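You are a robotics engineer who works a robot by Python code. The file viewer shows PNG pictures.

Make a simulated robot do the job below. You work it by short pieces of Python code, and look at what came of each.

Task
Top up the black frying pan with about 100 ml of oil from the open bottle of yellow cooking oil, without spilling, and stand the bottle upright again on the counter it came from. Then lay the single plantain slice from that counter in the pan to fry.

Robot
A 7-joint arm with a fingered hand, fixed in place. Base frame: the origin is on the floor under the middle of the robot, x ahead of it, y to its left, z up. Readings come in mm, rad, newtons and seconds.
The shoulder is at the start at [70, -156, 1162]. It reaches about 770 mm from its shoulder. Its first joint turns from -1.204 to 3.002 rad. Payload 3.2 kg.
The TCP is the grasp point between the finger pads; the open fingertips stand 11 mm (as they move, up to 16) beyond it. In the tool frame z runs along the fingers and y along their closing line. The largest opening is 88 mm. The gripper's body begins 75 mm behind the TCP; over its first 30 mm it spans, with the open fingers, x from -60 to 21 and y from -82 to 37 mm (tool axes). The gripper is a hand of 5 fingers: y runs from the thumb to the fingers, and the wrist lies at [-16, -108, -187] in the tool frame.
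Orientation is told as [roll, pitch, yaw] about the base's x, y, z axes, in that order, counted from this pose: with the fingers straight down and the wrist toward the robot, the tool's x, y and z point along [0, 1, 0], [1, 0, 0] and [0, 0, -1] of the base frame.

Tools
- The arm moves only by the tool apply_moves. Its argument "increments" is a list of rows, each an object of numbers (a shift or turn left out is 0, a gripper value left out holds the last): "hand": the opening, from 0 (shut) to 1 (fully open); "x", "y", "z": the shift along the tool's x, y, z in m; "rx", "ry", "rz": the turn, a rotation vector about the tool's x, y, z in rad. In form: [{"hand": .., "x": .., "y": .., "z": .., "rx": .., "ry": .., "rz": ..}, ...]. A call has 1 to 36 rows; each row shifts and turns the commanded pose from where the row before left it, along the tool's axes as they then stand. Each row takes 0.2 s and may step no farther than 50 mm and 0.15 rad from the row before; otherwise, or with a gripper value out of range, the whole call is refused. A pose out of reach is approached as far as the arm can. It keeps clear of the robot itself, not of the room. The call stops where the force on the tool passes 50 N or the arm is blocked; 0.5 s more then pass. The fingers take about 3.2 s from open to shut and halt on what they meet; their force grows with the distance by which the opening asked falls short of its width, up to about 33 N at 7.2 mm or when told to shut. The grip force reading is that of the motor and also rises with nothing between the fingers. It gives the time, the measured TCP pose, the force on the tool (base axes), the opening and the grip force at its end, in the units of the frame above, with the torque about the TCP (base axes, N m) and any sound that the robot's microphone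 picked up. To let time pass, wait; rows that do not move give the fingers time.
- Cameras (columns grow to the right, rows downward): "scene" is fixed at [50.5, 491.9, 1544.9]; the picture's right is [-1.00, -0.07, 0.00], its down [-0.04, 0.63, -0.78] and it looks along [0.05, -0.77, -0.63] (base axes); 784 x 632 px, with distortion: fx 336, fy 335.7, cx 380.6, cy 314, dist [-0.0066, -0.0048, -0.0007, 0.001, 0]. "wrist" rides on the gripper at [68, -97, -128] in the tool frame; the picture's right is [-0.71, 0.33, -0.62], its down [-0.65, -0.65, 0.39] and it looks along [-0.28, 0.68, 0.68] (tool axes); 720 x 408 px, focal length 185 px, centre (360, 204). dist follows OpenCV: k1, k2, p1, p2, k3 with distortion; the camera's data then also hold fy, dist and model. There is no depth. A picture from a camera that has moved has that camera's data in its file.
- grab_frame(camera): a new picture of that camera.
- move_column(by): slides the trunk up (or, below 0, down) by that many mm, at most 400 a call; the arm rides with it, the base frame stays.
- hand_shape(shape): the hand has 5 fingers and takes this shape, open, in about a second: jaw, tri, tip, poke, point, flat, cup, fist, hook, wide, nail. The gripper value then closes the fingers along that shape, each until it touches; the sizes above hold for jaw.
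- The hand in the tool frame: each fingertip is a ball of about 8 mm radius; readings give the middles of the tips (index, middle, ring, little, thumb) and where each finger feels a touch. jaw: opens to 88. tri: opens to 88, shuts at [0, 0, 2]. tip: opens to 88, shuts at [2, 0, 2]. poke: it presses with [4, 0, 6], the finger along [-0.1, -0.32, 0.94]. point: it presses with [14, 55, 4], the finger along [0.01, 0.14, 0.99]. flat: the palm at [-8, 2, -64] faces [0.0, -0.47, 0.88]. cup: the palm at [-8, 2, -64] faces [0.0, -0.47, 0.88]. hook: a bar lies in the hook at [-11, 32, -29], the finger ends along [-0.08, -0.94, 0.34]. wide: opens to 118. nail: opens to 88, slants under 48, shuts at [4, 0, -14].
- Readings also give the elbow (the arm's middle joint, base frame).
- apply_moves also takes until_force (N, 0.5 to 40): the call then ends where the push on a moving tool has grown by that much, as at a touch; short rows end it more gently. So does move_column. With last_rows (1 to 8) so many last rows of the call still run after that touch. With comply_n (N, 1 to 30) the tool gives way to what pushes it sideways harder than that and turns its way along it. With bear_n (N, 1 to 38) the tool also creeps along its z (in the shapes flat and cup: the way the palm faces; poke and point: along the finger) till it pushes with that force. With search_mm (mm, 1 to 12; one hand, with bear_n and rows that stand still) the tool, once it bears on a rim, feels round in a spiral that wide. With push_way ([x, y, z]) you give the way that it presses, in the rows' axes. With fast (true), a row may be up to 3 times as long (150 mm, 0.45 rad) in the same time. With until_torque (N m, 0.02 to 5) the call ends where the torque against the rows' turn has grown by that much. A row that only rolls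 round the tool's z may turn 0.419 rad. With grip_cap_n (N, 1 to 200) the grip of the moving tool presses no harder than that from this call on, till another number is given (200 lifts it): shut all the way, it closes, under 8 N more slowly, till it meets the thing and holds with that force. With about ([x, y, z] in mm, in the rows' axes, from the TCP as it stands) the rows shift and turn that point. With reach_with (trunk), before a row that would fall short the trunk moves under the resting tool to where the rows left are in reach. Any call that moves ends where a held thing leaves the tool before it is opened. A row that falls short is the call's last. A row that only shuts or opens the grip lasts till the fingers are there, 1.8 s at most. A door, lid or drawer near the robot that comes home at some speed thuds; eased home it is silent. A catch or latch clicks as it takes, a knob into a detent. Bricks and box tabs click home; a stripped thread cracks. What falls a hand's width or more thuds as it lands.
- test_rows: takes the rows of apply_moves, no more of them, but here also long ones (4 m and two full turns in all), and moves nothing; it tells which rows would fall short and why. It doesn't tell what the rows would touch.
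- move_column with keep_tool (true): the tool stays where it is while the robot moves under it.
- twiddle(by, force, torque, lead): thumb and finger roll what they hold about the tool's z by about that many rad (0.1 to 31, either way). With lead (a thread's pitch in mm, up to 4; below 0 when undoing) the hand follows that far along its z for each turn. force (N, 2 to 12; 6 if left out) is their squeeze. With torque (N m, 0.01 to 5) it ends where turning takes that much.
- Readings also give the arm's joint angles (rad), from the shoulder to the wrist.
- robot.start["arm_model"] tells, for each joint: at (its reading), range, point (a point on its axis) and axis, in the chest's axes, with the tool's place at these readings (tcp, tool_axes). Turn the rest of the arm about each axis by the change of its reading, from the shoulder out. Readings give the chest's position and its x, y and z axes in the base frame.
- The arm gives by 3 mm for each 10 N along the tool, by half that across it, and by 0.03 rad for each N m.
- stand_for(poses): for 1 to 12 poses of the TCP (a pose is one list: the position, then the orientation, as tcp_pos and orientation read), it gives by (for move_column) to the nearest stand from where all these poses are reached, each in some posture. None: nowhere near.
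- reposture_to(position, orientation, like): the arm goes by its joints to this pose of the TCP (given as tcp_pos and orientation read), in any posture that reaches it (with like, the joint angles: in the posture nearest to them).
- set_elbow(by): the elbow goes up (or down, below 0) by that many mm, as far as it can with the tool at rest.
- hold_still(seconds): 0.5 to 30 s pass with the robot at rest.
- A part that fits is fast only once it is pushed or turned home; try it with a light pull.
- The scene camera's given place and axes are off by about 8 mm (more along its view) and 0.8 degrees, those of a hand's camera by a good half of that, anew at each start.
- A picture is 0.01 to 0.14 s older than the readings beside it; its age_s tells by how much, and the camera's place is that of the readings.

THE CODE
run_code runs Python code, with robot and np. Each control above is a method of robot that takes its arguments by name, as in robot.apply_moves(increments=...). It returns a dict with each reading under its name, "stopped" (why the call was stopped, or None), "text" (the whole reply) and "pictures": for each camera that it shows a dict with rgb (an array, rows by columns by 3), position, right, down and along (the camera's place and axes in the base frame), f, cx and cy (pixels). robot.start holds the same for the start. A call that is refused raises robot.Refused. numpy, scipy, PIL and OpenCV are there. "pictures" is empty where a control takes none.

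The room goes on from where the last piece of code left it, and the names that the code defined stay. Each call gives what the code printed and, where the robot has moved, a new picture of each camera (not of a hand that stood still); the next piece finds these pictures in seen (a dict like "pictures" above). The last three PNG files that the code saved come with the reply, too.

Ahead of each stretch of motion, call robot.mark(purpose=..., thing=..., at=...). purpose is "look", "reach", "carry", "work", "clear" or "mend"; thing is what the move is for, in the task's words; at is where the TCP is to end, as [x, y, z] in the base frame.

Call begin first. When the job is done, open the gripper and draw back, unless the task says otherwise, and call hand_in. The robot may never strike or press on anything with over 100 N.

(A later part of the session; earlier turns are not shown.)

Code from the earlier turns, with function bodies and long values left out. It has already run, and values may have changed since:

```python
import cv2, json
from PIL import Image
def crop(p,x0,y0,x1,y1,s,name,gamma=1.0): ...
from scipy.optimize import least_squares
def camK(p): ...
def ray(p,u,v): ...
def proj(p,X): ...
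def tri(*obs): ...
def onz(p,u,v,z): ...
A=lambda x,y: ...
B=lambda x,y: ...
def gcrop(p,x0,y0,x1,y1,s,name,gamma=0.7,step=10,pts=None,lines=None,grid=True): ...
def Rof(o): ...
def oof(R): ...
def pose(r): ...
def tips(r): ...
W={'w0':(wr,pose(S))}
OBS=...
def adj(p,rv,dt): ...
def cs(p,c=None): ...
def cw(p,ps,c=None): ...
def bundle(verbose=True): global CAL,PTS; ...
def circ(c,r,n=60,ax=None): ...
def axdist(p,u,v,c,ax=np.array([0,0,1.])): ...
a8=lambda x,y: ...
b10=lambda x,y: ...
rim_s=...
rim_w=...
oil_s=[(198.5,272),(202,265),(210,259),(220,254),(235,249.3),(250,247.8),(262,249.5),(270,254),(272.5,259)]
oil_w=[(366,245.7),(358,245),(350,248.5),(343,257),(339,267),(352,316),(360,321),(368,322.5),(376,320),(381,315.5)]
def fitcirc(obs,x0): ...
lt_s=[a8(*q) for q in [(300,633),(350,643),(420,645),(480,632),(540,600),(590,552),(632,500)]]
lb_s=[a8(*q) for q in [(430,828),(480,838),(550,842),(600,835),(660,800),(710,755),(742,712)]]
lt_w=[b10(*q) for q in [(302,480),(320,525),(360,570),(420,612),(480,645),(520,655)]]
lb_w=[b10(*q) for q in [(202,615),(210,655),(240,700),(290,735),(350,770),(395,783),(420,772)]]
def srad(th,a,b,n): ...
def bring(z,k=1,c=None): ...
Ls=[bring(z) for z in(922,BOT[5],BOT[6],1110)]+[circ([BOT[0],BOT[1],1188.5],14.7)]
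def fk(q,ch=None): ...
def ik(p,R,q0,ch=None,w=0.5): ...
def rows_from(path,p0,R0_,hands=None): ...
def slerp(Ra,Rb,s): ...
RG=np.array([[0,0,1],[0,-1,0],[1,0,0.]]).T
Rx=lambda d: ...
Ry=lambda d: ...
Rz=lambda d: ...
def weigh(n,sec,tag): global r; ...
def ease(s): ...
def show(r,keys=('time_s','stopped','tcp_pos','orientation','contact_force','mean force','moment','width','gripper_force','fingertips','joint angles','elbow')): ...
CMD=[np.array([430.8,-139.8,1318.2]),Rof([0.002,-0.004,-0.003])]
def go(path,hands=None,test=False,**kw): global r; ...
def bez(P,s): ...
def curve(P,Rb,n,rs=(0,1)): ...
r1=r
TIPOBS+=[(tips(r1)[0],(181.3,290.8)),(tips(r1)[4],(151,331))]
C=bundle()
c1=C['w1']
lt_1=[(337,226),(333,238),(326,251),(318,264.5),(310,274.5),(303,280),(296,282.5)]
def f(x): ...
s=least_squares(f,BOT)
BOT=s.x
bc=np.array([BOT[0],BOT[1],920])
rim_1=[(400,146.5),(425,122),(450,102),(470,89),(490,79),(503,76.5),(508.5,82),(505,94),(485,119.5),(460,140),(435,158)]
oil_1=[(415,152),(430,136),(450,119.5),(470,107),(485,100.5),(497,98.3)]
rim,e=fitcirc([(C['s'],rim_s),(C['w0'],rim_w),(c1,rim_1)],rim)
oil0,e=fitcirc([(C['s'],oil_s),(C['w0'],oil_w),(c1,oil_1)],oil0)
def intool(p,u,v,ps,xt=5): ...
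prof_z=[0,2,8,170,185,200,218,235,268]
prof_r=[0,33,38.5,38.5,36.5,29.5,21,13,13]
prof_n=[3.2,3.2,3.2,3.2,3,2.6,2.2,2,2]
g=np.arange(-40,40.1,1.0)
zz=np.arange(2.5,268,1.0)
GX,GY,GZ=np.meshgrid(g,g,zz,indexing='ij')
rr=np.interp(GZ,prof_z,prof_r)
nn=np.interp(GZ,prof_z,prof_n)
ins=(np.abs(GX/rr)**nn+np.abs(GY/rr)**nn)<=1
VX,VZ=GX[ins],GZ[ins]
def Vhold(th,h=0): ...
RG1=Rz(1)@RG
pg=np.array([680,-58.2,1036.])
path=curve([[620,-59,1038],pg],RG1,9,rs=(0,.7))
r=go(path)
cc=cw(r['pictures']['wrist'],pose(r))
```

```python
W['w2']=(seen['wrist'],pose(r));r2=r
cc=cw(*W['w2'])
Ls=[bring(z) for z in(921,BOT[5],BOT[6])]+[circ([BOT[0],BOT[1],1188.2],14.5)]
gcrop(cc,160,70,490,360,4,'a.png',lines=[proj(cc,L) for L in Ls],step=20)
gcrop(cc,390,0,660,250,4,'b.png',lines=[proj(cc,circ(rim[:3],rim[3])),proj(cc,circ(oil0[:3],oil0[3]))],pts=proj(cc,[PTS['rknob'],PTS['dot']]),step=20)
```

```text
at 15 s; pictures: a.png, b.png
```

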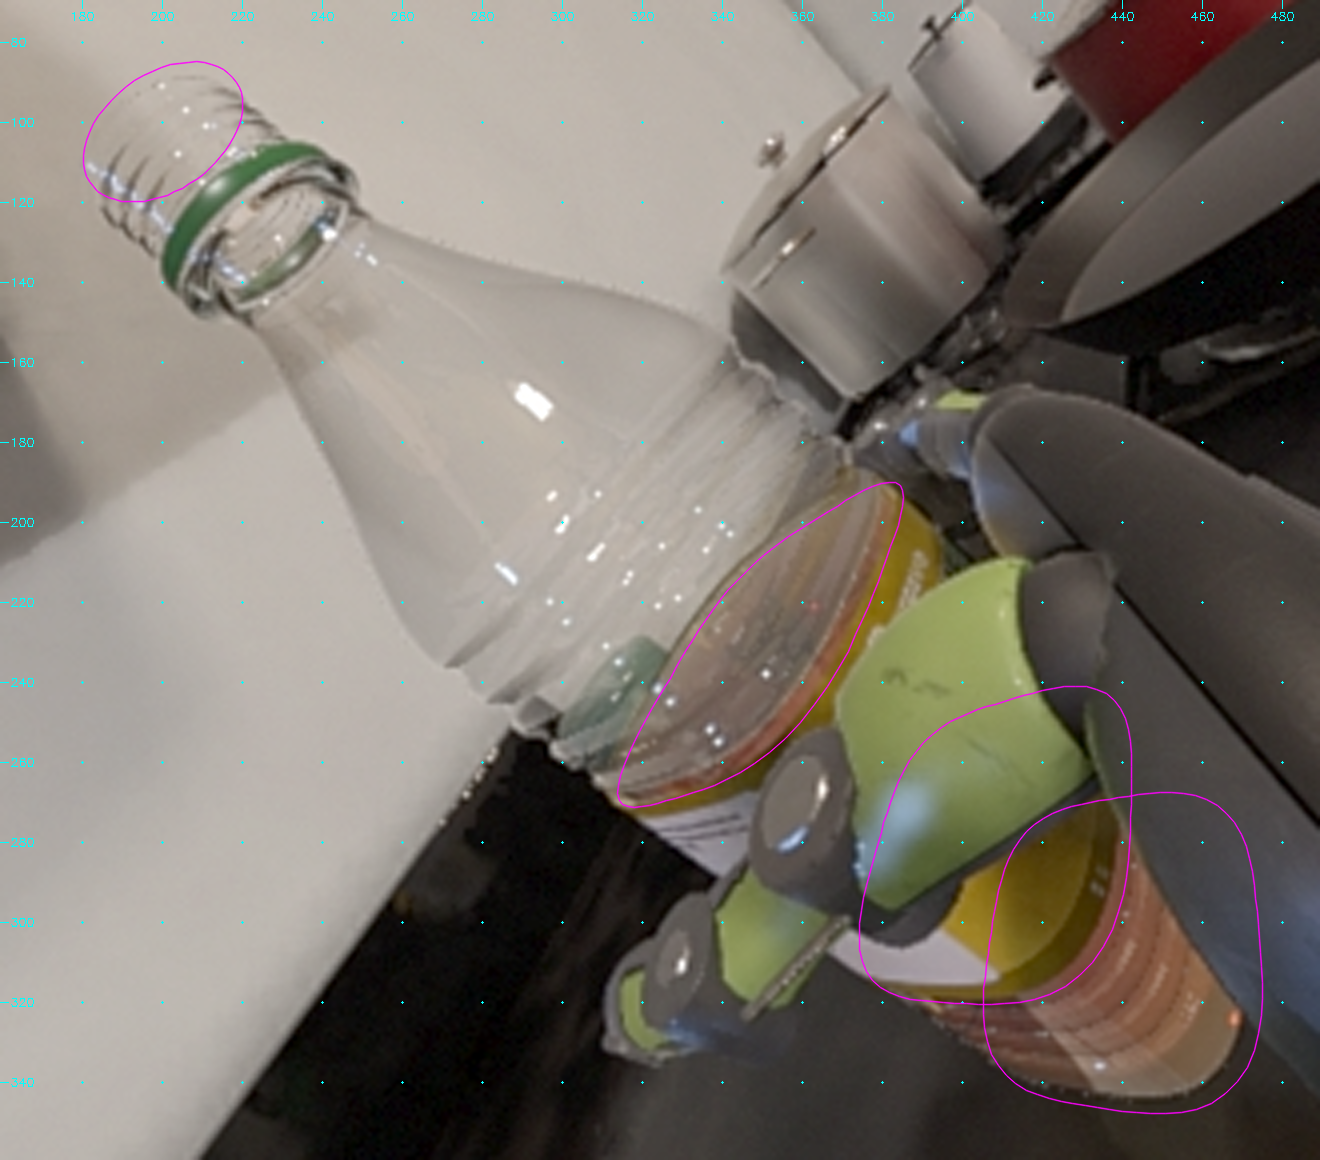

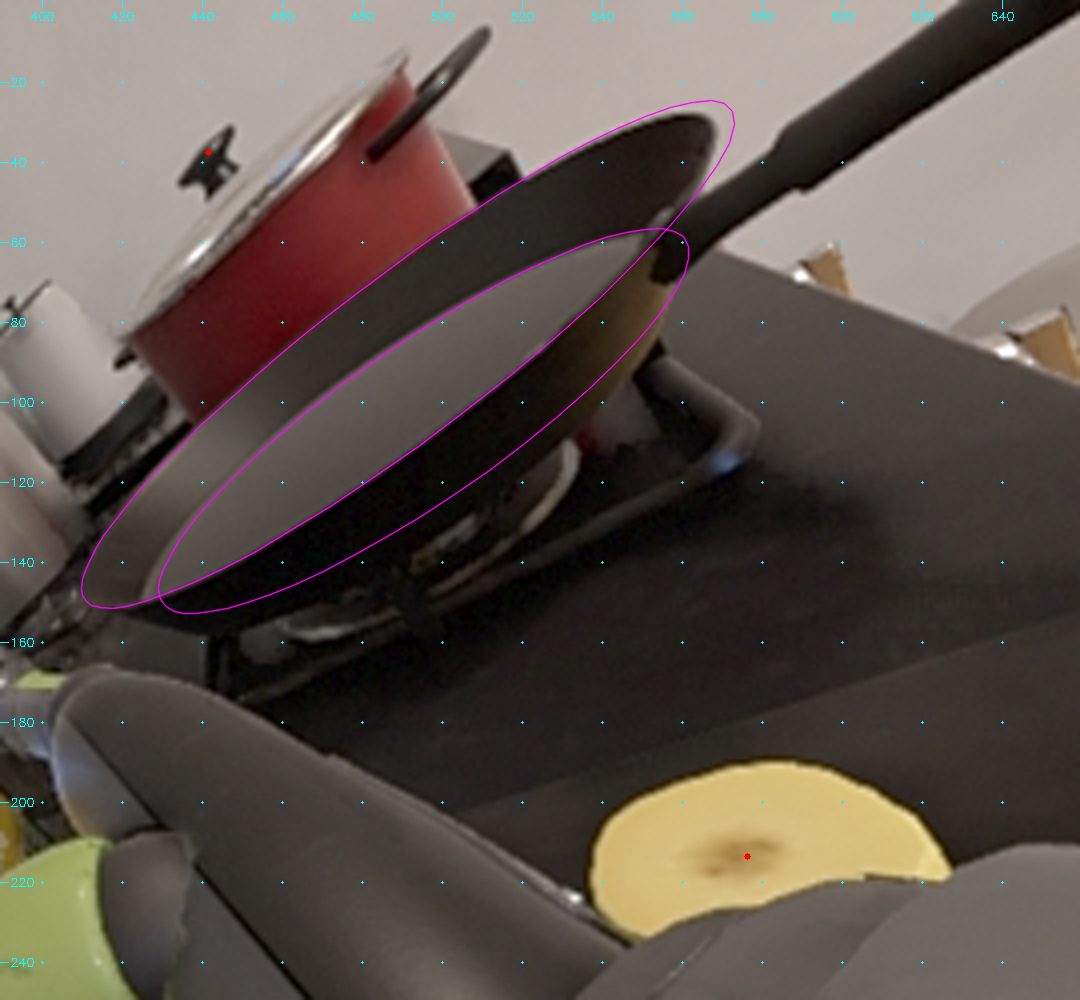

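```python
r=robot.apply_moves(increments=[{'hand':0.0}]+[{}]*3,grip_cap_n=26);show(r)
```

```text
time_s: 18.2
tcp_pos: [678.6, -60.0, 1036.0]
orientation: [1.572, 0.002, -1.552]
contact_force: [-0.5, -1.1, 1.1]
mean force: [-0.68, -1.29, 0.35]
moment: [0.02, -0.02, 0.0]
width: 80.6
gripper_force: 25.8
shape: wide
fingertips: [[9.0, 44.4, -0.3], [-10.2, 41.1, 1.9], [-27.5, 43.7, 1.0], [-46.0, 46.4, -20.0], [0.2, -45.5, 2.9]]
touch: [[9.0, 34.1, -21.1], [-10.7, 35.8, 3.1], [-29.5, 34.2, -22.2], -, [-0.1, -39.5, 2.3]]
joint angles: [1.539, 0.175, 1.126, 1.204, 0.166, 1.628, 0.431]
elbow: [319.4, -171.6, 1141.0]
joints allow a turn about the tool's z of: [2.967, -3.316]
trunk travel left (down, up): [-787.0, 53.0]
chest position: [0.1, -1.3, 1162.4]
chest axes: [[1.0, 0.0, -0.0008], [0.0, 1.0, 0.0011], [0.0008, -0.0011, 1.0]]
at 18 s; pictures: scene, wrist
```

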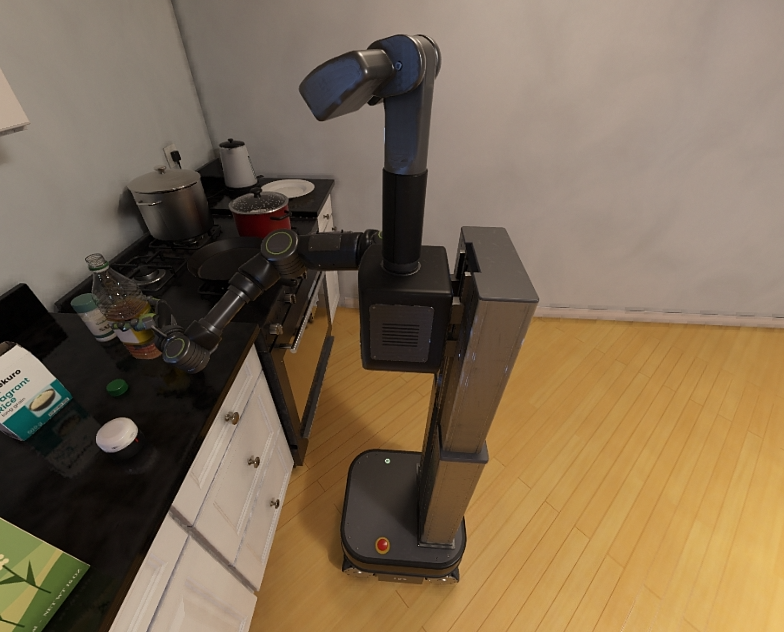

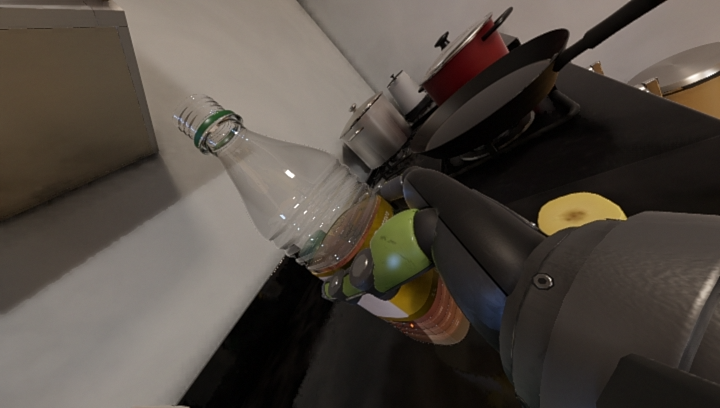

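```python
wg=seen['wrist'];rg=r
robot.mark(purpose='carry',thing='bottle of yellow cooking oil',at=[600,-250,1060])
path=curve([[680,-58.2,1060],[674,-62,1076]],RG1,6)
r=go(path);show(r)
weigh(1,2.0,'upright full')
w=robot.grab_frame(camera='wrist')['pictures']['wrist']
im=np.hstack([wg['rgb'][70:360,160:490],w['rgb'][70:360,160:490]])
crop(im,0,0,660,290,2,'a.png')
print(r['touch'],r['width'],r['gripper_force'])
```

```text
time_s: 20.7
tcp_pos: [673.9, -62.2, 1075.3]
orientation: [1.57, 0.002, -1.553]
contact_force: [-0.1, -0.1, -6.7]
moment: [-0.05, 0.02, -0.01]
width: 80.3
gripper_force: 26.9
shape: wide
fingertips: [[7.0, 44.1, 0.0], [-10.1, 39.7, 4.4], [-28.5, 45.7, 1.7], [-45.3, 41.3, -17.6], [1.1, -45.5, 3.7]]
touch: [[8.9, 33.1, -20.3], [-10.0, 34.7, 3.1], [-30.6, 32.6, -21.0], [-46.1, 32.2, -20.3], [0.2, -41.0, 1.9]]
joint angles: [1.635, 0.239, 1.155, 1.335, 0.202, 1.672, 0.375]
elbow: [319.1, -188.0, 1167.5]
joints allow a turn about the tool's z of: [3.316, -3.316]
trunk travel left (down, up): [-787.0, 53.0]
chest position: [3.6, -0.6, 1161.4]
chest axes: [[1.0, 0.0, -0.0023], [0.0, 1.0, 0.0007], [0.0023, -0.0007, 1.0]]
upright full 
 [[ 0.01  0.03 -6.52  0.    0.   -0.02]] 
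mean [ 0.01  0.03 -6.52  0.    0.   -0.02] sd 
[[8.8, 32.9, -20.5], [-11.2, 36.3, 3.0], [-29.3, 33.0, -20.6], [-45.6, 33.7, -21.5], [0.8, -40.7, 2.7]] 80.2 25.8
at 23 s; pictures: scene, wrist, a.png
```

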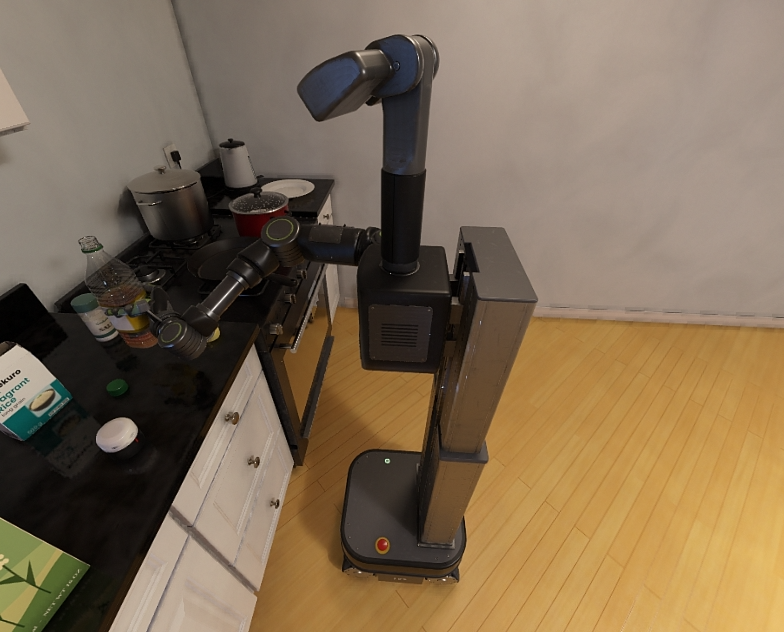

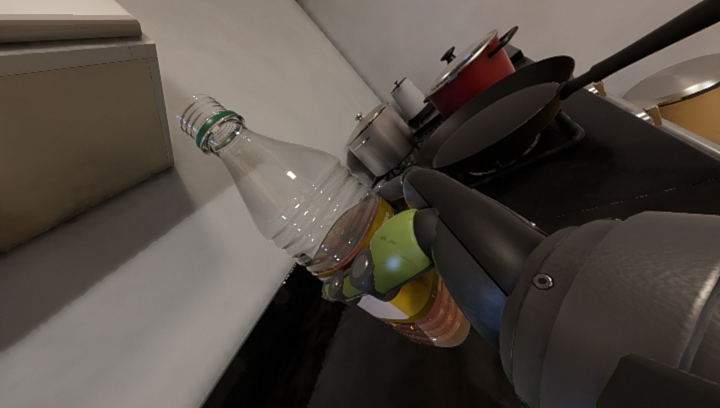

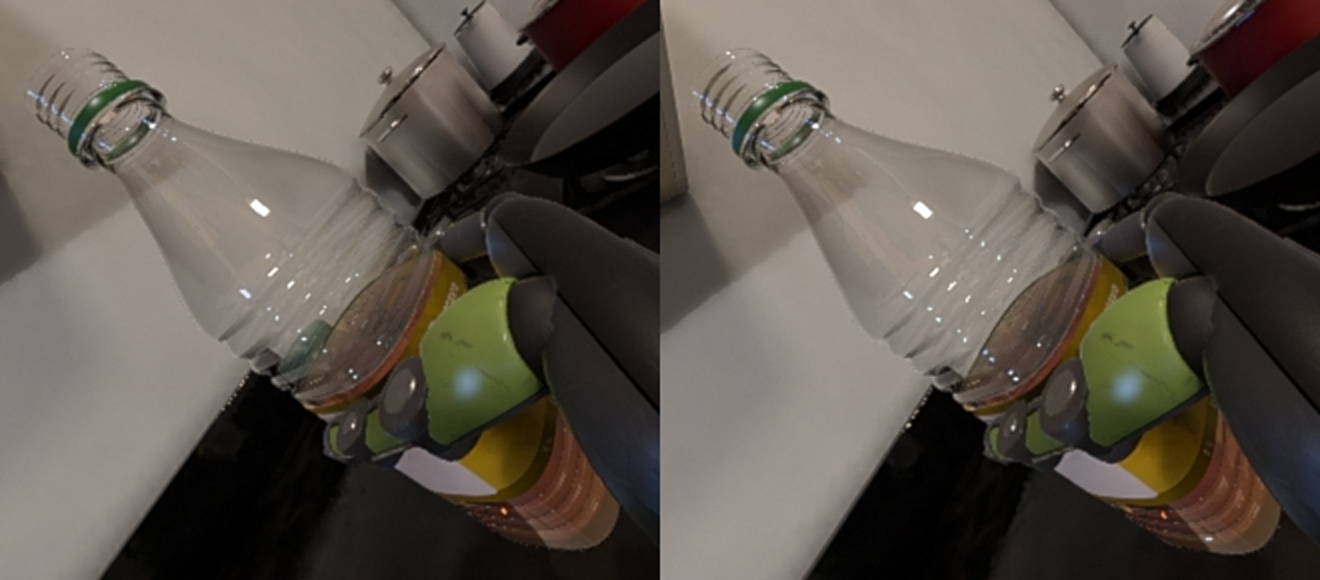

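```python
w_up0=w;r_up0=r;sc_up0=seen['scene']
LIP=np.array([151,10,-4.])
def pourpose(th):
    R=Rx(th)@RG
    lip=np.array([598,-380,np.interp(th,[70,76,84,90],[1088,1075,1060,1052])])
    return lip-R@LIP,R
pe,Re=pourpose(76)
path=curve([[650,-85,1100],[605,-190,1075],pe],Re,26)
for p,R in path[::3]:
    pts=p+np.array([[-117,40,-4],[-61,62,0],[24,62,0],LIP])@R.T
    print(p.round(),pts.round().tolist())
go(path,test=True)
robot.mark(purpose='carry',thing='bottle of yellow cooking oil',at=pe.round().tolist())
r=go(path);show(r)
F0=weigh(3,4.0,'tilt76 full')
```

```text
[ 674.  -62. 1076.] [[670.0, -102.0, 959.0], [675.0, -124.0, 1015.0], [675.0, -124.0, 1100.0], [670.0, -73.0, 1227.0]]
[ 669.  -67. 1080.] [[666.0, -97.0, 960.0], [670.0, -124.0, 1014.0], [670.0, -131.0, 1099.0], [665.0, -90.0, 1230.0]]
[ 660.  -81. 1084.] [[656.0, -93.0, 961.0], [660.0, -127.0, 1011.0], [660.0, -147.0, 1093.0], [656.0, -126.0, 1229.0]]
[ 646. -106. 1085.] [[642.0, -93.0, 963.0], [646.0, -137.0, 1004.0], [646.0, -173.0, 1081.0], [642.0, -179.0, 1218.0]]
[ 630. -140. 1081.] [[626.0, -99.0, 964.0], [630.0, -151.0, 995.0], [631.0, -203.0, 1062.0], [627.0, -241.0, 1194.0]]
[ 616. -175. 1072.] [[612.0, -109.0, 968.0], [617.0, -166.0, 986.0], [617.0, -232.0, 1039.0], [613.0, -298.0, 1160.0]]
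[ 607. -204. 1062.] [[603.0, -119.0, 972.0], [607.0, -178.0, 979.0], [607.0, -254.0, 1018.0], [604.0, -342.0, 1123.0]]
[ 603. -222. 1053.] [[599.0, -125.0, 978.0], [603.0, -185.0, 975.0], [603.0, -265.0, 1002.0], [599.0, -369.0, 1093.0]]
[ 602. -231. 1049.] [[598.0, -127.0, 981.0], [602.0, -187.0, 973.0], [602.0, -269.0, 994.0], [598.0, -379.0, 1076.0]]
every row is in reach
fingertips at the last pose, as now bent (base frame): [[603.0, -249.0, 1008.0], [606.0, -231.0, 1005.0], [603.0, -215.0, 995.0], [585.0, -197.0, 997.0], [605.0, -219.0, 1092.0]]
time_s: 28.4
tcp_pos: [601.6, -231.7, 1047.9]
orientation: [1.552, 1.323, -1.587]
contact_force: [-0.1, -0.5, -6.8]
moment: [-0.24, 0.01, 0.04]
width: 78.2
gripper_force: 25.9
shape: wide
fingertips: [[8.0, 45.6, -0.6], [-10.2, 42.7, 2.8], [-27.9, 44.4, 1.0], [-44.6, 42.9, -18.0], [-2.3, -44.7, 3.6]]
touch: [[8.8, 33.9, -21.1], [-11.0, 37.3, 3.2], [-30.2, 35.0, -21.8], [-45.0, 35.0, -22.3], [-1.6, -40.7, 2.0]]
joint angles: [1.534, 1.23, 1.571, 2.011, 0.684, 1.073, 0.897]
elbow: [178.2, -380.4, 1156.7]
joints allow a turn about the tool's z of: [1.047, -6.109]
trunk travel left (down, up): [-787.0, 53.0]
chest position: [1.6, -1.9, 1161.5]
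chest axes: [[1.0, 0.0, -0.0017], [0.0, 1.0, 0.0019], [0.0017, -0.0019, 1.0]]
tilt76 full 
 [[ 0.02 -0.03 -6.63 -0.17 -0.01  0.  ]
 [ 0.03 -0.09 -6.56 -0.27  0.01 -0.02]
 [ 0.02  0.02 -6.66 -0.23  0.02 -0.03]] 
mean [ 0.023 -0.033 -6.617 -0.223  0.007 -0.017] sd [0.006 0.055 0.051 0.05  0.015 0.015]
at 40 s; pictures: scene, wrist
```

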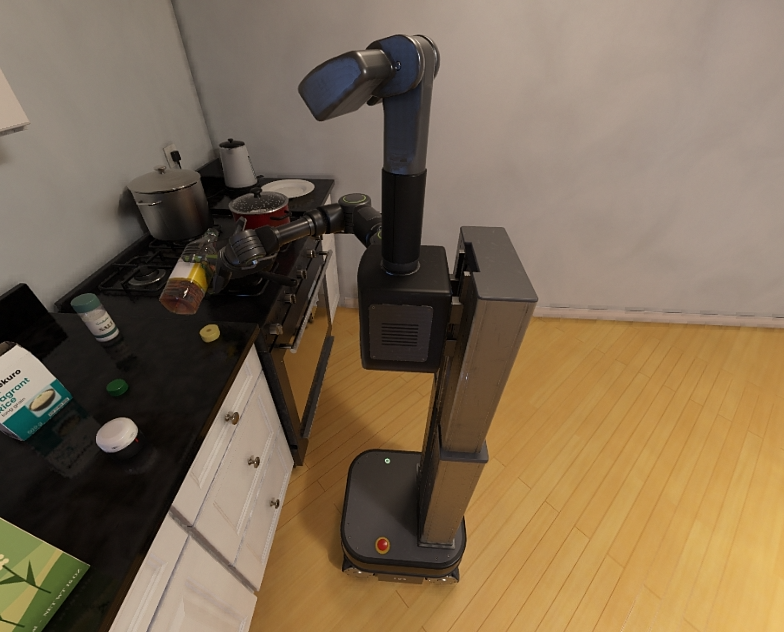

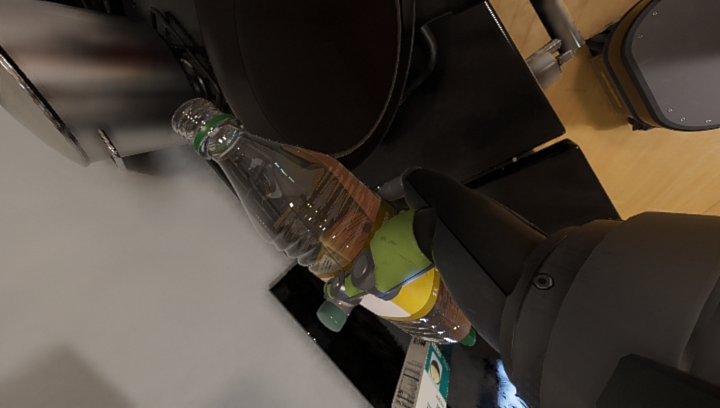

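```python
W['w3']=(seen['wrist'],pose(r));r3=r;sc3=seen['scene']
cc=cw(*W['w3']);t,R=pose(r);lip=t+R@LIP
drop=np.array([lip,[lip[0],lip[1],950]])
gcrop(cc,150,0,500,360,3,'a.png',gamma=0.55,lines=[proj(cc,circ(rim[:3],rim[3])),proj(cc,circ(oil0[:3],oil0[3])),proj(cc,drop)],step=20)
gcrop(sc3,150,200,300,330,7,'b.png',gamma=0.55,lines=[proj(C['s'],circ(rim[:3],rim[3])),proj(C['s'],drop)])
gcrop(cc,160,80,400,300,5,'c.png',gamma=0.55,step=20)
```

```text
at 40 s; pictures: a.png, b.png, c.png
```

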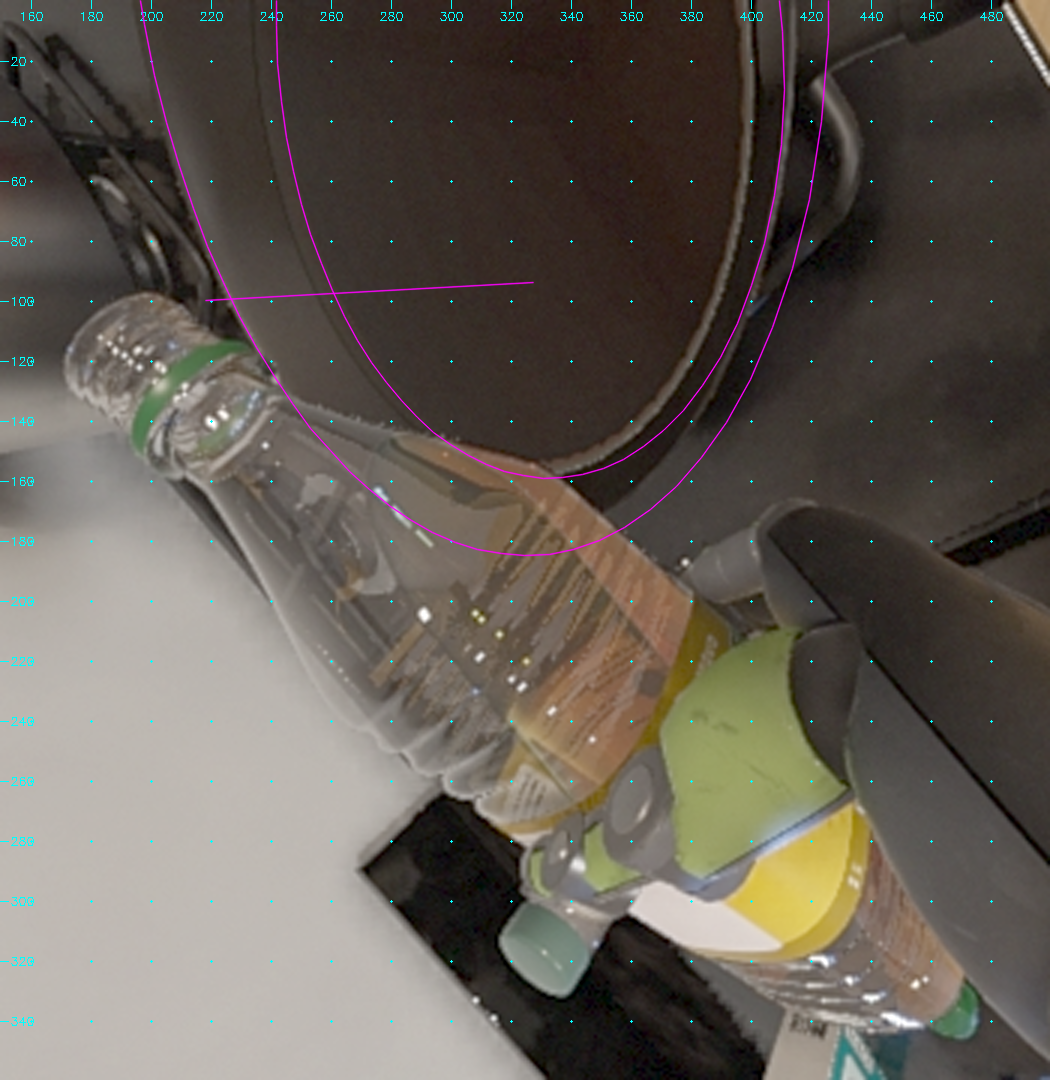

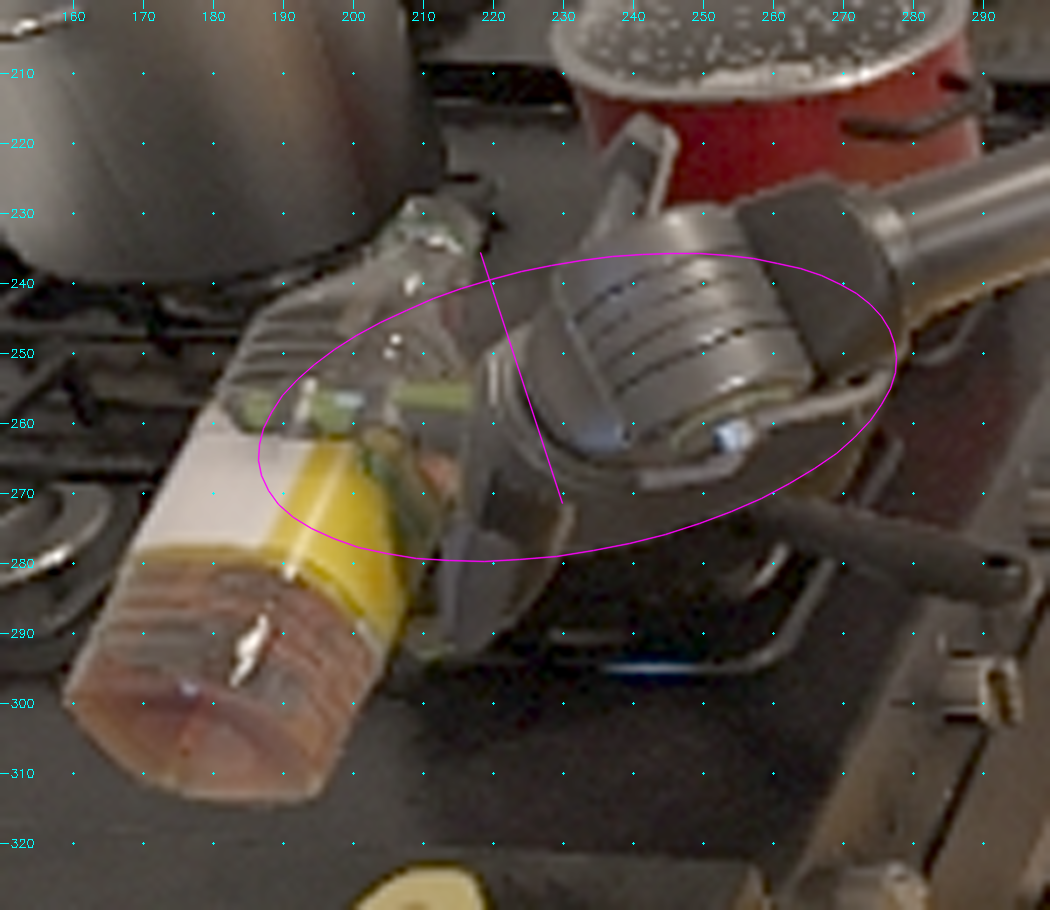

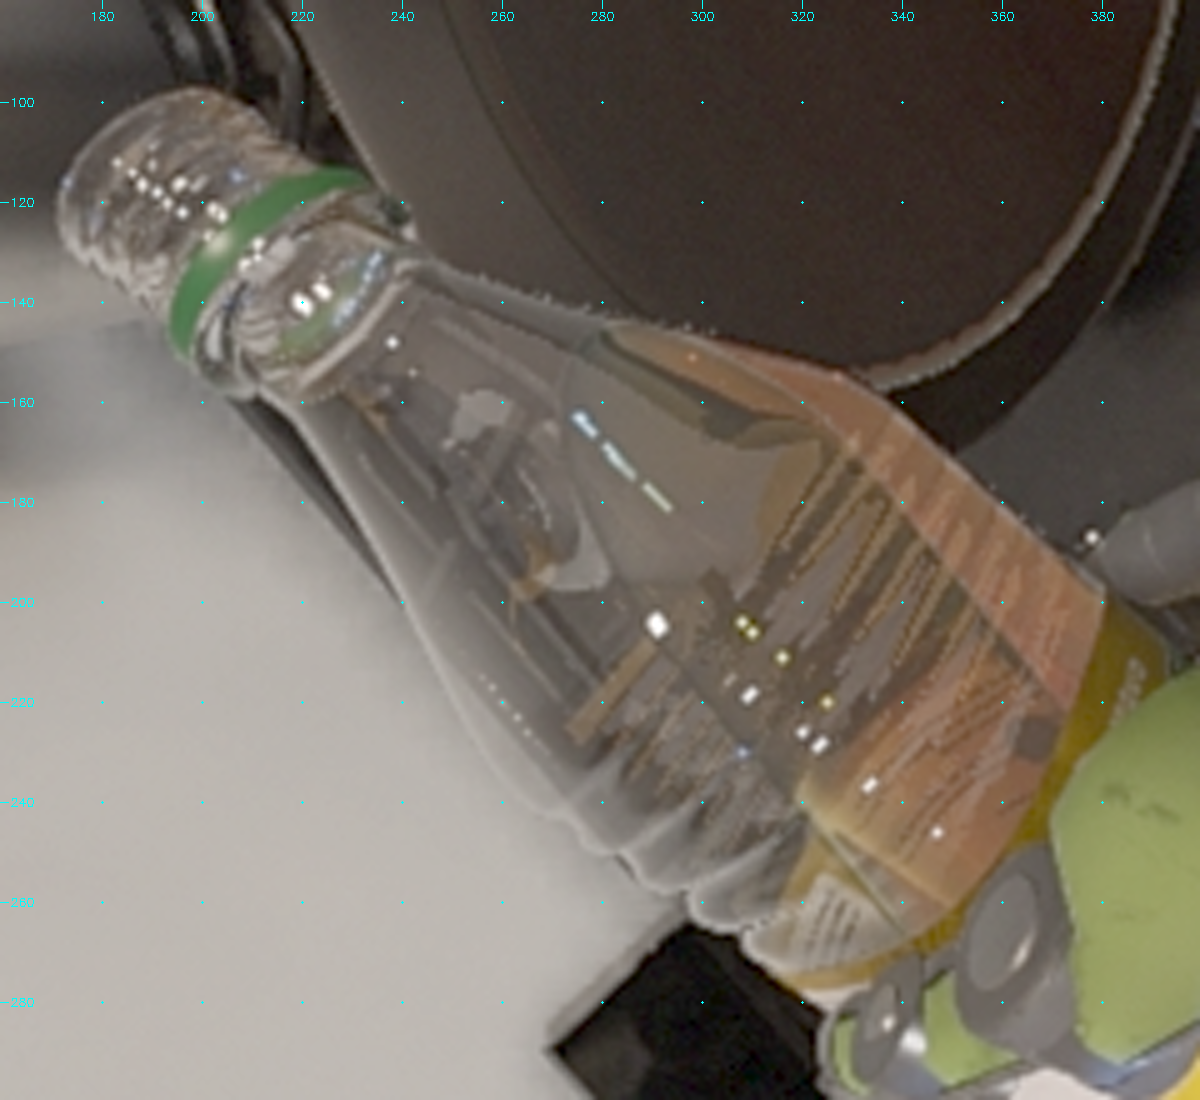

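```python
c3=cw(*W['w3']);c2=cw(*W['w2'])
rim_3=[(196,2),(203,40),(216,80),(236,118),(352,168),(370,153),(385,134.5),(400,100),(410,60),(414,20)]
oil_3=[(233.5,2),(235,40),(247,80),(260,108),(280,135),(340,155.5),(360,145),(380,117),(392,80),(398,40),(398,5)]
rim_2=[(411,145),(425,120),(450,95),(480,71.5),(520,45),(550,31),(564,28),(568,34),(560,50),(530,82.5),(500,106),(470,126),(440,144),(420,151.5)]
def fitcirc(obs,x0):
    def f(x):
        out=[]
        for p,L in obs:
            for u,v in L:
                P=onz(p,u,v,x[2]);d=P[:2]-x[:2];e=np.linalg.norm(d)-x[3]
                g=[np.linalg.norm(onz(p,u+a,v+b,x[2])[:2]-x[:2])-x[3]-e for a,b in((.5,0),(0,.5))]
                out.append(e/(2*np.hypot(*g)))
        return out
    s=least_squares(f,x0);return s.x,np.std(s.fun)
rim,e=fitcirc([(C['s'],rim_s),(C['w0'],rim_w),(c1,rim_1),(c2,rim_2),(c3,rim_3)],rim);print(rim,e)
oil0,e=fitcirc([(C['s'],oil_s),(C['w0'],oil_w),(c1,oil_1),(c3,oil_3)],oil0);print(oil0,e)
ring3,e=tri((C['s'],210.8,234.3),(c3,215,132));print('ring',ring3,e)
ring2,e=tri((C['s'],100.2,263.5),(c2,221.5,125));print('ring standing',ring2,e)
t,R=pose(r3);print('ring in tool',R.T@(ring3-t));t2,R2=pose(r2);print('before',R2.T@(ring2-t2))
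l3,e=tri((C['s'],187.3,277),(c3,410,314.5));print('label corner',R.T@(l3-t),e)
l2,e=tri((C['s'],139,342.7),(c2,409.5,314.5));print('before',R2.T@(l2-t2),e)
for th in(72,73,74,75):
    H=(VZ-268)*np.cos(np.radians(th))-(VX-13)*np.sin(np.radians(th));h=np.sort(H)[700000];print(th,h,'front',VZ[H<h].max())
ax=Rx(73.5)@np.array([0,0,1.])
print(axdist(c3,281,145,ring3-251*ax,ax))
```

```text
[ 595.57  -427.07   983.279  139.575] 0.8752414560391927
[ 597.162 -427.815  950.178  117.918] 1.1737695515265316
ring [ 608.558 -363.411 1087.375] [0.1, 0.1]
ring standing [ 674.37   -56.061 1170.836] [1.5, 1.5]
ring in tool [137.549  -6.03    6.365]
before [135.325  -3.118  -6.188]
label corner [-58.006 -39.07  -21.046] [0.6, 0.6]
before [-56.923 -38.717 -22.897] [0.8, 0.8]
72 -26.507810341221962 front 212.5
73 -23.895154823091573 front 215.5
74 -21.238895894532277 front 217.5
75 -18.542726467593308 front 219.5
(np.float64(23.8), np.float64(213.6))
at 40 s; pictures: none, as the robot has not moved
```

```python
LIP=np.array([153,7,4.])
def pourpose(th):
    R=Rx(th)@RG
    lip=np.array([np.interp(th,[76,83],[606,600]),np.interp(th,[76,83],[-381.3,-391]),np.interp(th,[70,76,84,90],[1092,1078.4,1066,1058])])
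    return lip-R@LIP,R
print(pourpose(76)[0],CMD[0])
TH=76
def tilt(to,n):
    global TH
    path=[pourpose(TH+(to-TH)*ease(s)) for s in np.linspace(0,1,n+1)[1:]]
    TH=to;return go(path)
def clear(th):
    p,R=pourpose(th);pts=p+np.array([[x,60,z] for x in(-61,-30,0,20) for z in(-40,0)]+[[x,39,z] for x in(20,40,65) for z in(-20,0,20)])@R.T
    rc=circ(rim[:3],rim[3],200);return np.linalg.norm(pts[:,None]-rc[None],axis=2).min()
print([(t_,round(clear(t_))) for t_ in(76,80,84,88,90)])
def snap(): return robot.grab_frame(camera='wrist')['pictures']['wrist']
robot.mark(purpose='work',thing='pour about 100 ml of oil into the black frying pan',at=pourpose(87)[0].round().tolist())
r=tilt(83.5,12);show(r)
weigh(1,1.5,'83.5')
w=snap();gcrop(w,160,0,420,240,4,'a.png',gamma=0.55,grid=False)
```

```text
[ 602.    -231.151 1048.178] [ 602.    -231.066 1048.173]
[(76, 25), (80, 26), (84, 28), (88, 34), (90, 37)]
time_s: 43.1
tcp_pos: [594.9, -239.4, 1053.4]
orientation: [1.52, 1.458, -1.617]
contact_force: [-0.4, -0.4, -6.5]
moment: [-0.15, 0.03, 0.01]
width: 78.0
gripper_force: 25.9
shape: wide
fingertips: [[8.0, 45.6, -0.6], [-10.2, 42.7, 2.8], [-27.9, 44.4, 1.0], [-44.6, 42.9, -18.0], [-1.6, -45.2, 3.3]]
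touch: [[9.3, 33.6, -21.2], [-10.1, 36.8, 3.5], [-30.1, 34.8, -22.6], [-45.0, 34.8, -22.1], [-2.4, -39.7, 2.9]]
joint angles: [1.546, 1.304, 1.595, 2.03, 0.801, 0.991, 0.902]
elbow: [163.4, -390.1, 1163.7]
joints allow a turn about the tool's z of: [1.047, -5.585]
trunk travel left (down, up): [-787.0, 53.0]
chest position: [1.6, -2.0, 1161.5]
chest axes: [[1.0, 0.0, -0.0017], [0.0, 1.0, 0.002], [0.0017, -0.002, 1.0]]
83.5 
 [[ 0.05 -0.1  -6.54 -0.18  0.02  0.02]] 
mean [ 0.05 -0.1  -6.54 -0.18  0.02  0.02] sd
at 45 s; pictures: scene, wrist, a.png
```

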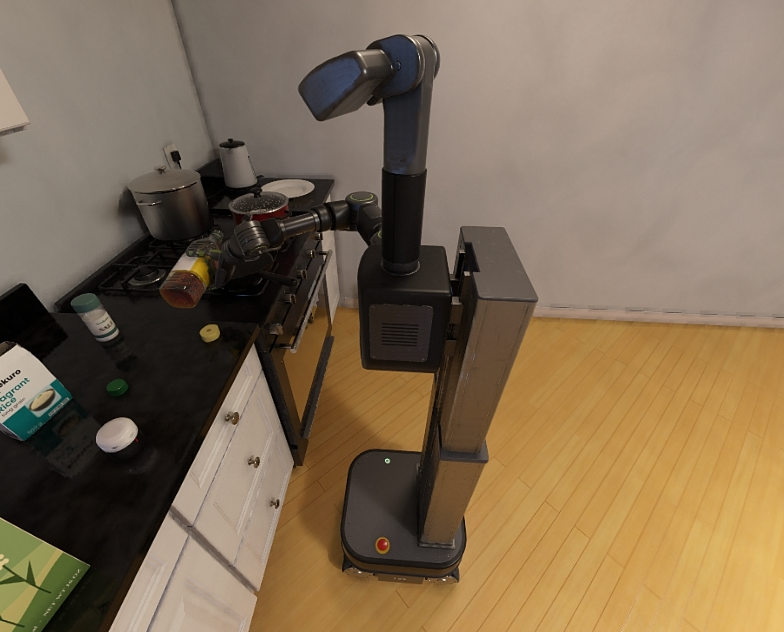

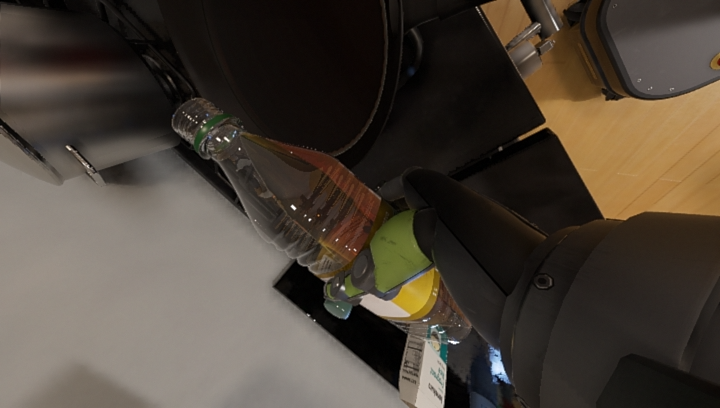

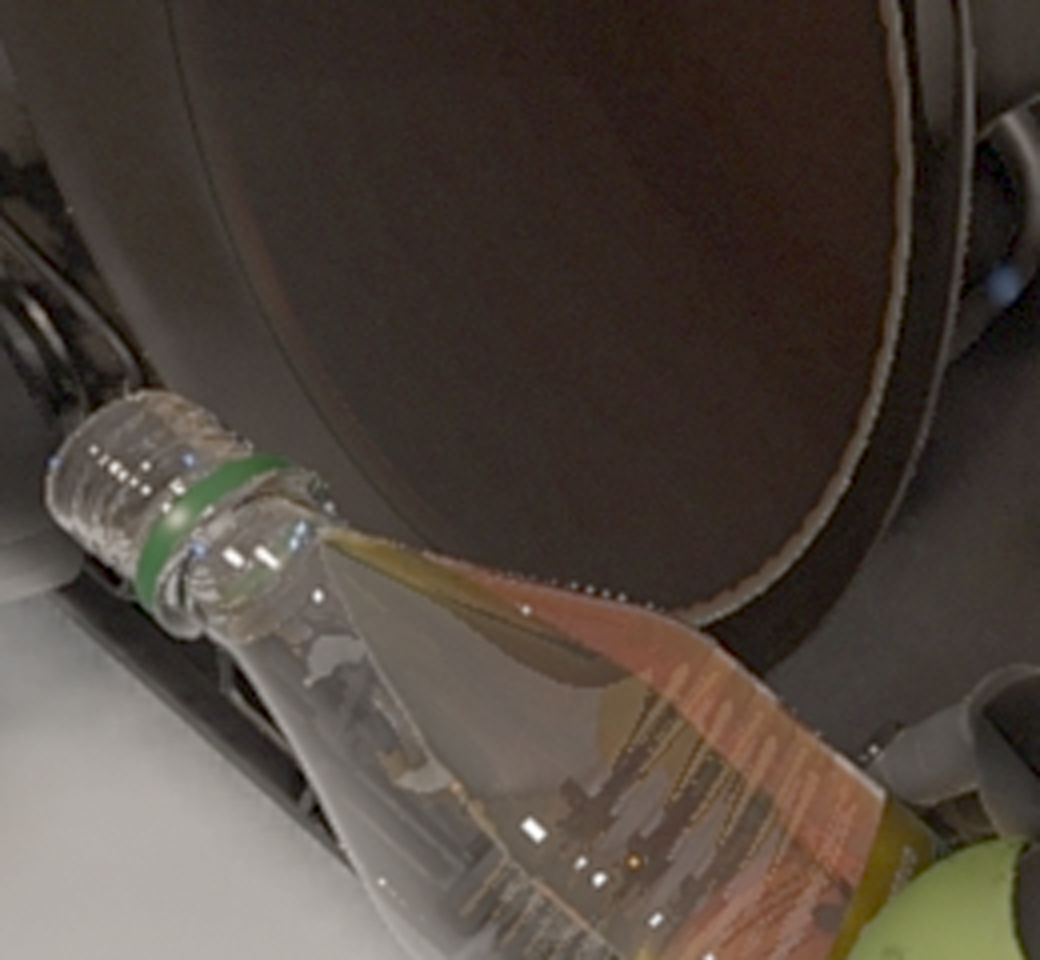

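```python
frames=[];LOG=[]
def watch(n,sec=1.0):
    global r
    for i in range(n):
        r=robot.hold_still(seconds=sec);w=snap();frames.append((r['time_s'],TH,w));LOG.append((r['time_s'],sec,TH,r['mean force'][2]))
        print(r['time_s'],TH,r['mean force'],round((r['mean force'][2]+6.61)/0.00903),r.get('sound',''))
def sheet(fr,name,box=(170,50,370,180),s=3,cols=2):
    ims=[]
    for t_,th,w in fr:
        a=w['rgb'][box[1]:box[3],box[0]:box[2]];a=(255*(a/255.)**.55).astype(np.uint8)
        a=np.ascontiguousarray(cv2.resize(a,None,fx=s,fy=s,interpolation=cv2.INTER_CUBIC));cv2.putText(a,f'{t_} {th}',(5,18),0,.6,(0,255,255),1);ims.append(a)
    while len(ims)%cols: ims.append(ims[0]*0)
    Image.fromarray(np.vstack([np.hstack(ims[i:i+cols]) for i in range(0,len(ims),cols)])).save(name)
r=tilt(87.3,7);print(r['time_s'],r['orientation'])
watch(4)
sheet(frames,'a.png')
```

```text
46.3 [1.477, 1.52, -1.664]
47.4 87.3 [-0.04, 0.06, -6.65] -4 
48.5 87.3 [0.09, 0.03, -6.45] 18 
49.6 87.3 [0.0, -0.03, -6.05] 62 
50.8 87.3 [0.25, 0.19, -5.83] 86
at 51 s; pictures: scene, wrist, a.png
```

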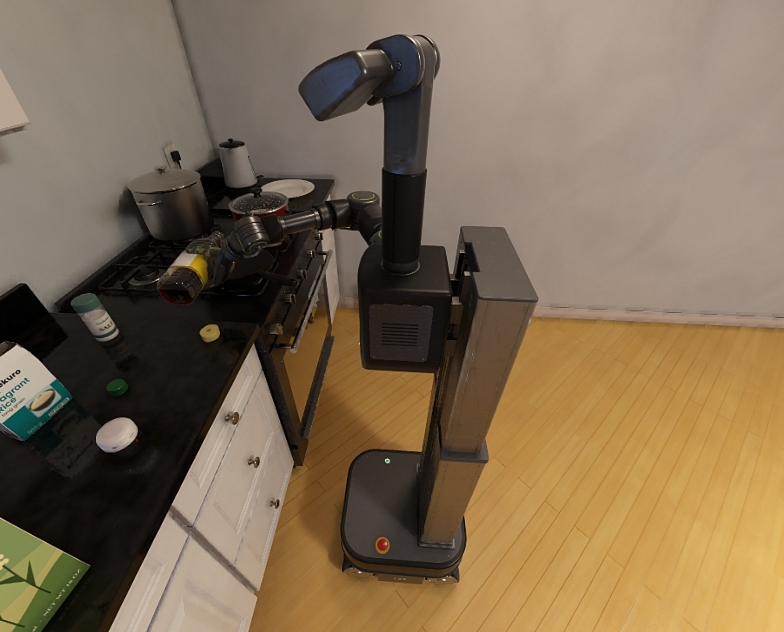

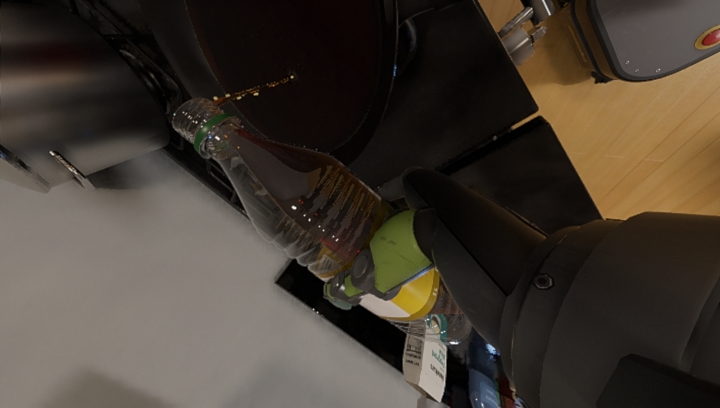

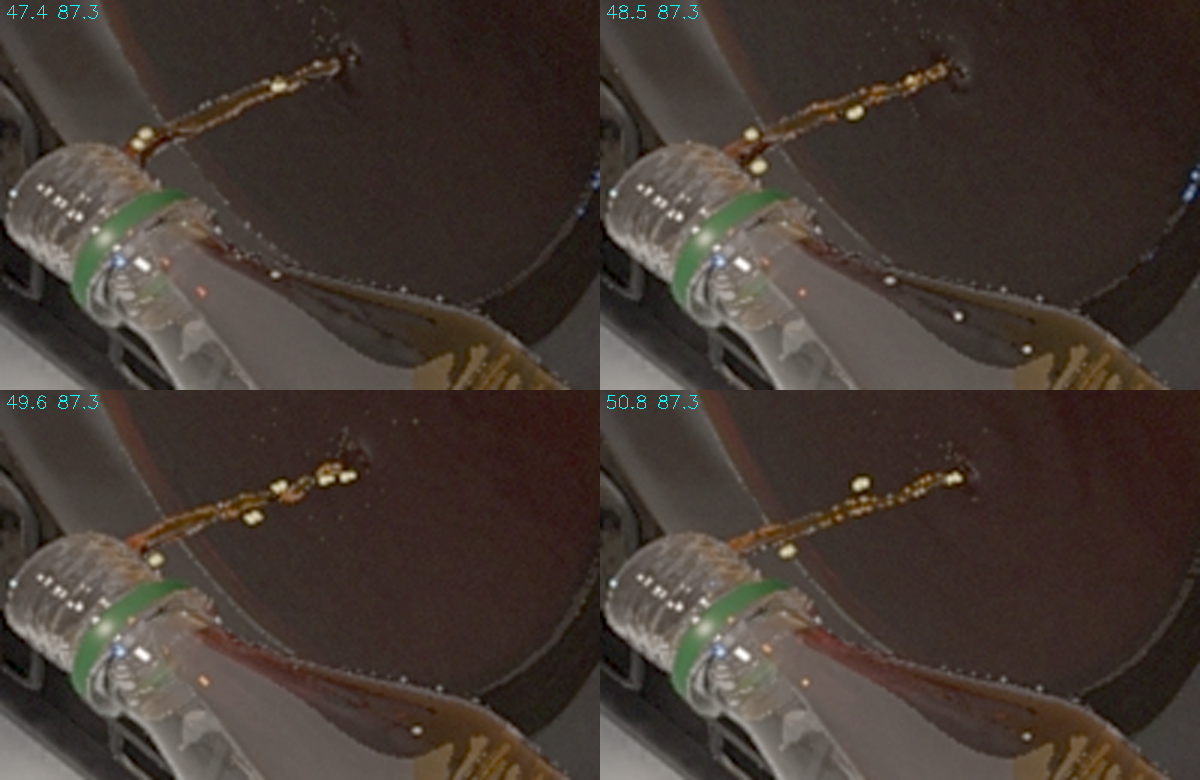

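```python
r=tilt(80,5);print(r['time_s'],r['orientation'])
F1=weigh(3,4.0,'80 after')
w=snap();gcrop(w,160,0,420,240,4,'a.png',gamma=0.55,grid=False)
print('poured ml',(F1[2]+6.60)/0.00903)
```

```text
55.8 [1.562, 1.399, -1.578]
80 after 
 [[ 0.08  0.11 -5.84 -0.21 -0.02 -0.05]
 [ 0.15  0.07 -5.88 -0.22  0.03 -0.01]
 [-0.04 -0.07 -5.8  -0.16 -0.04 -0.04]] 
mean [ 0.063  0.037 -5.84  -0.197 -0.01  -0.033] sd [0.096 0.095 0.04  0.032 0.036 0.021]
poured ml 84.16389811738647
at 68 s; pictures: scene, wrist, a.png
```

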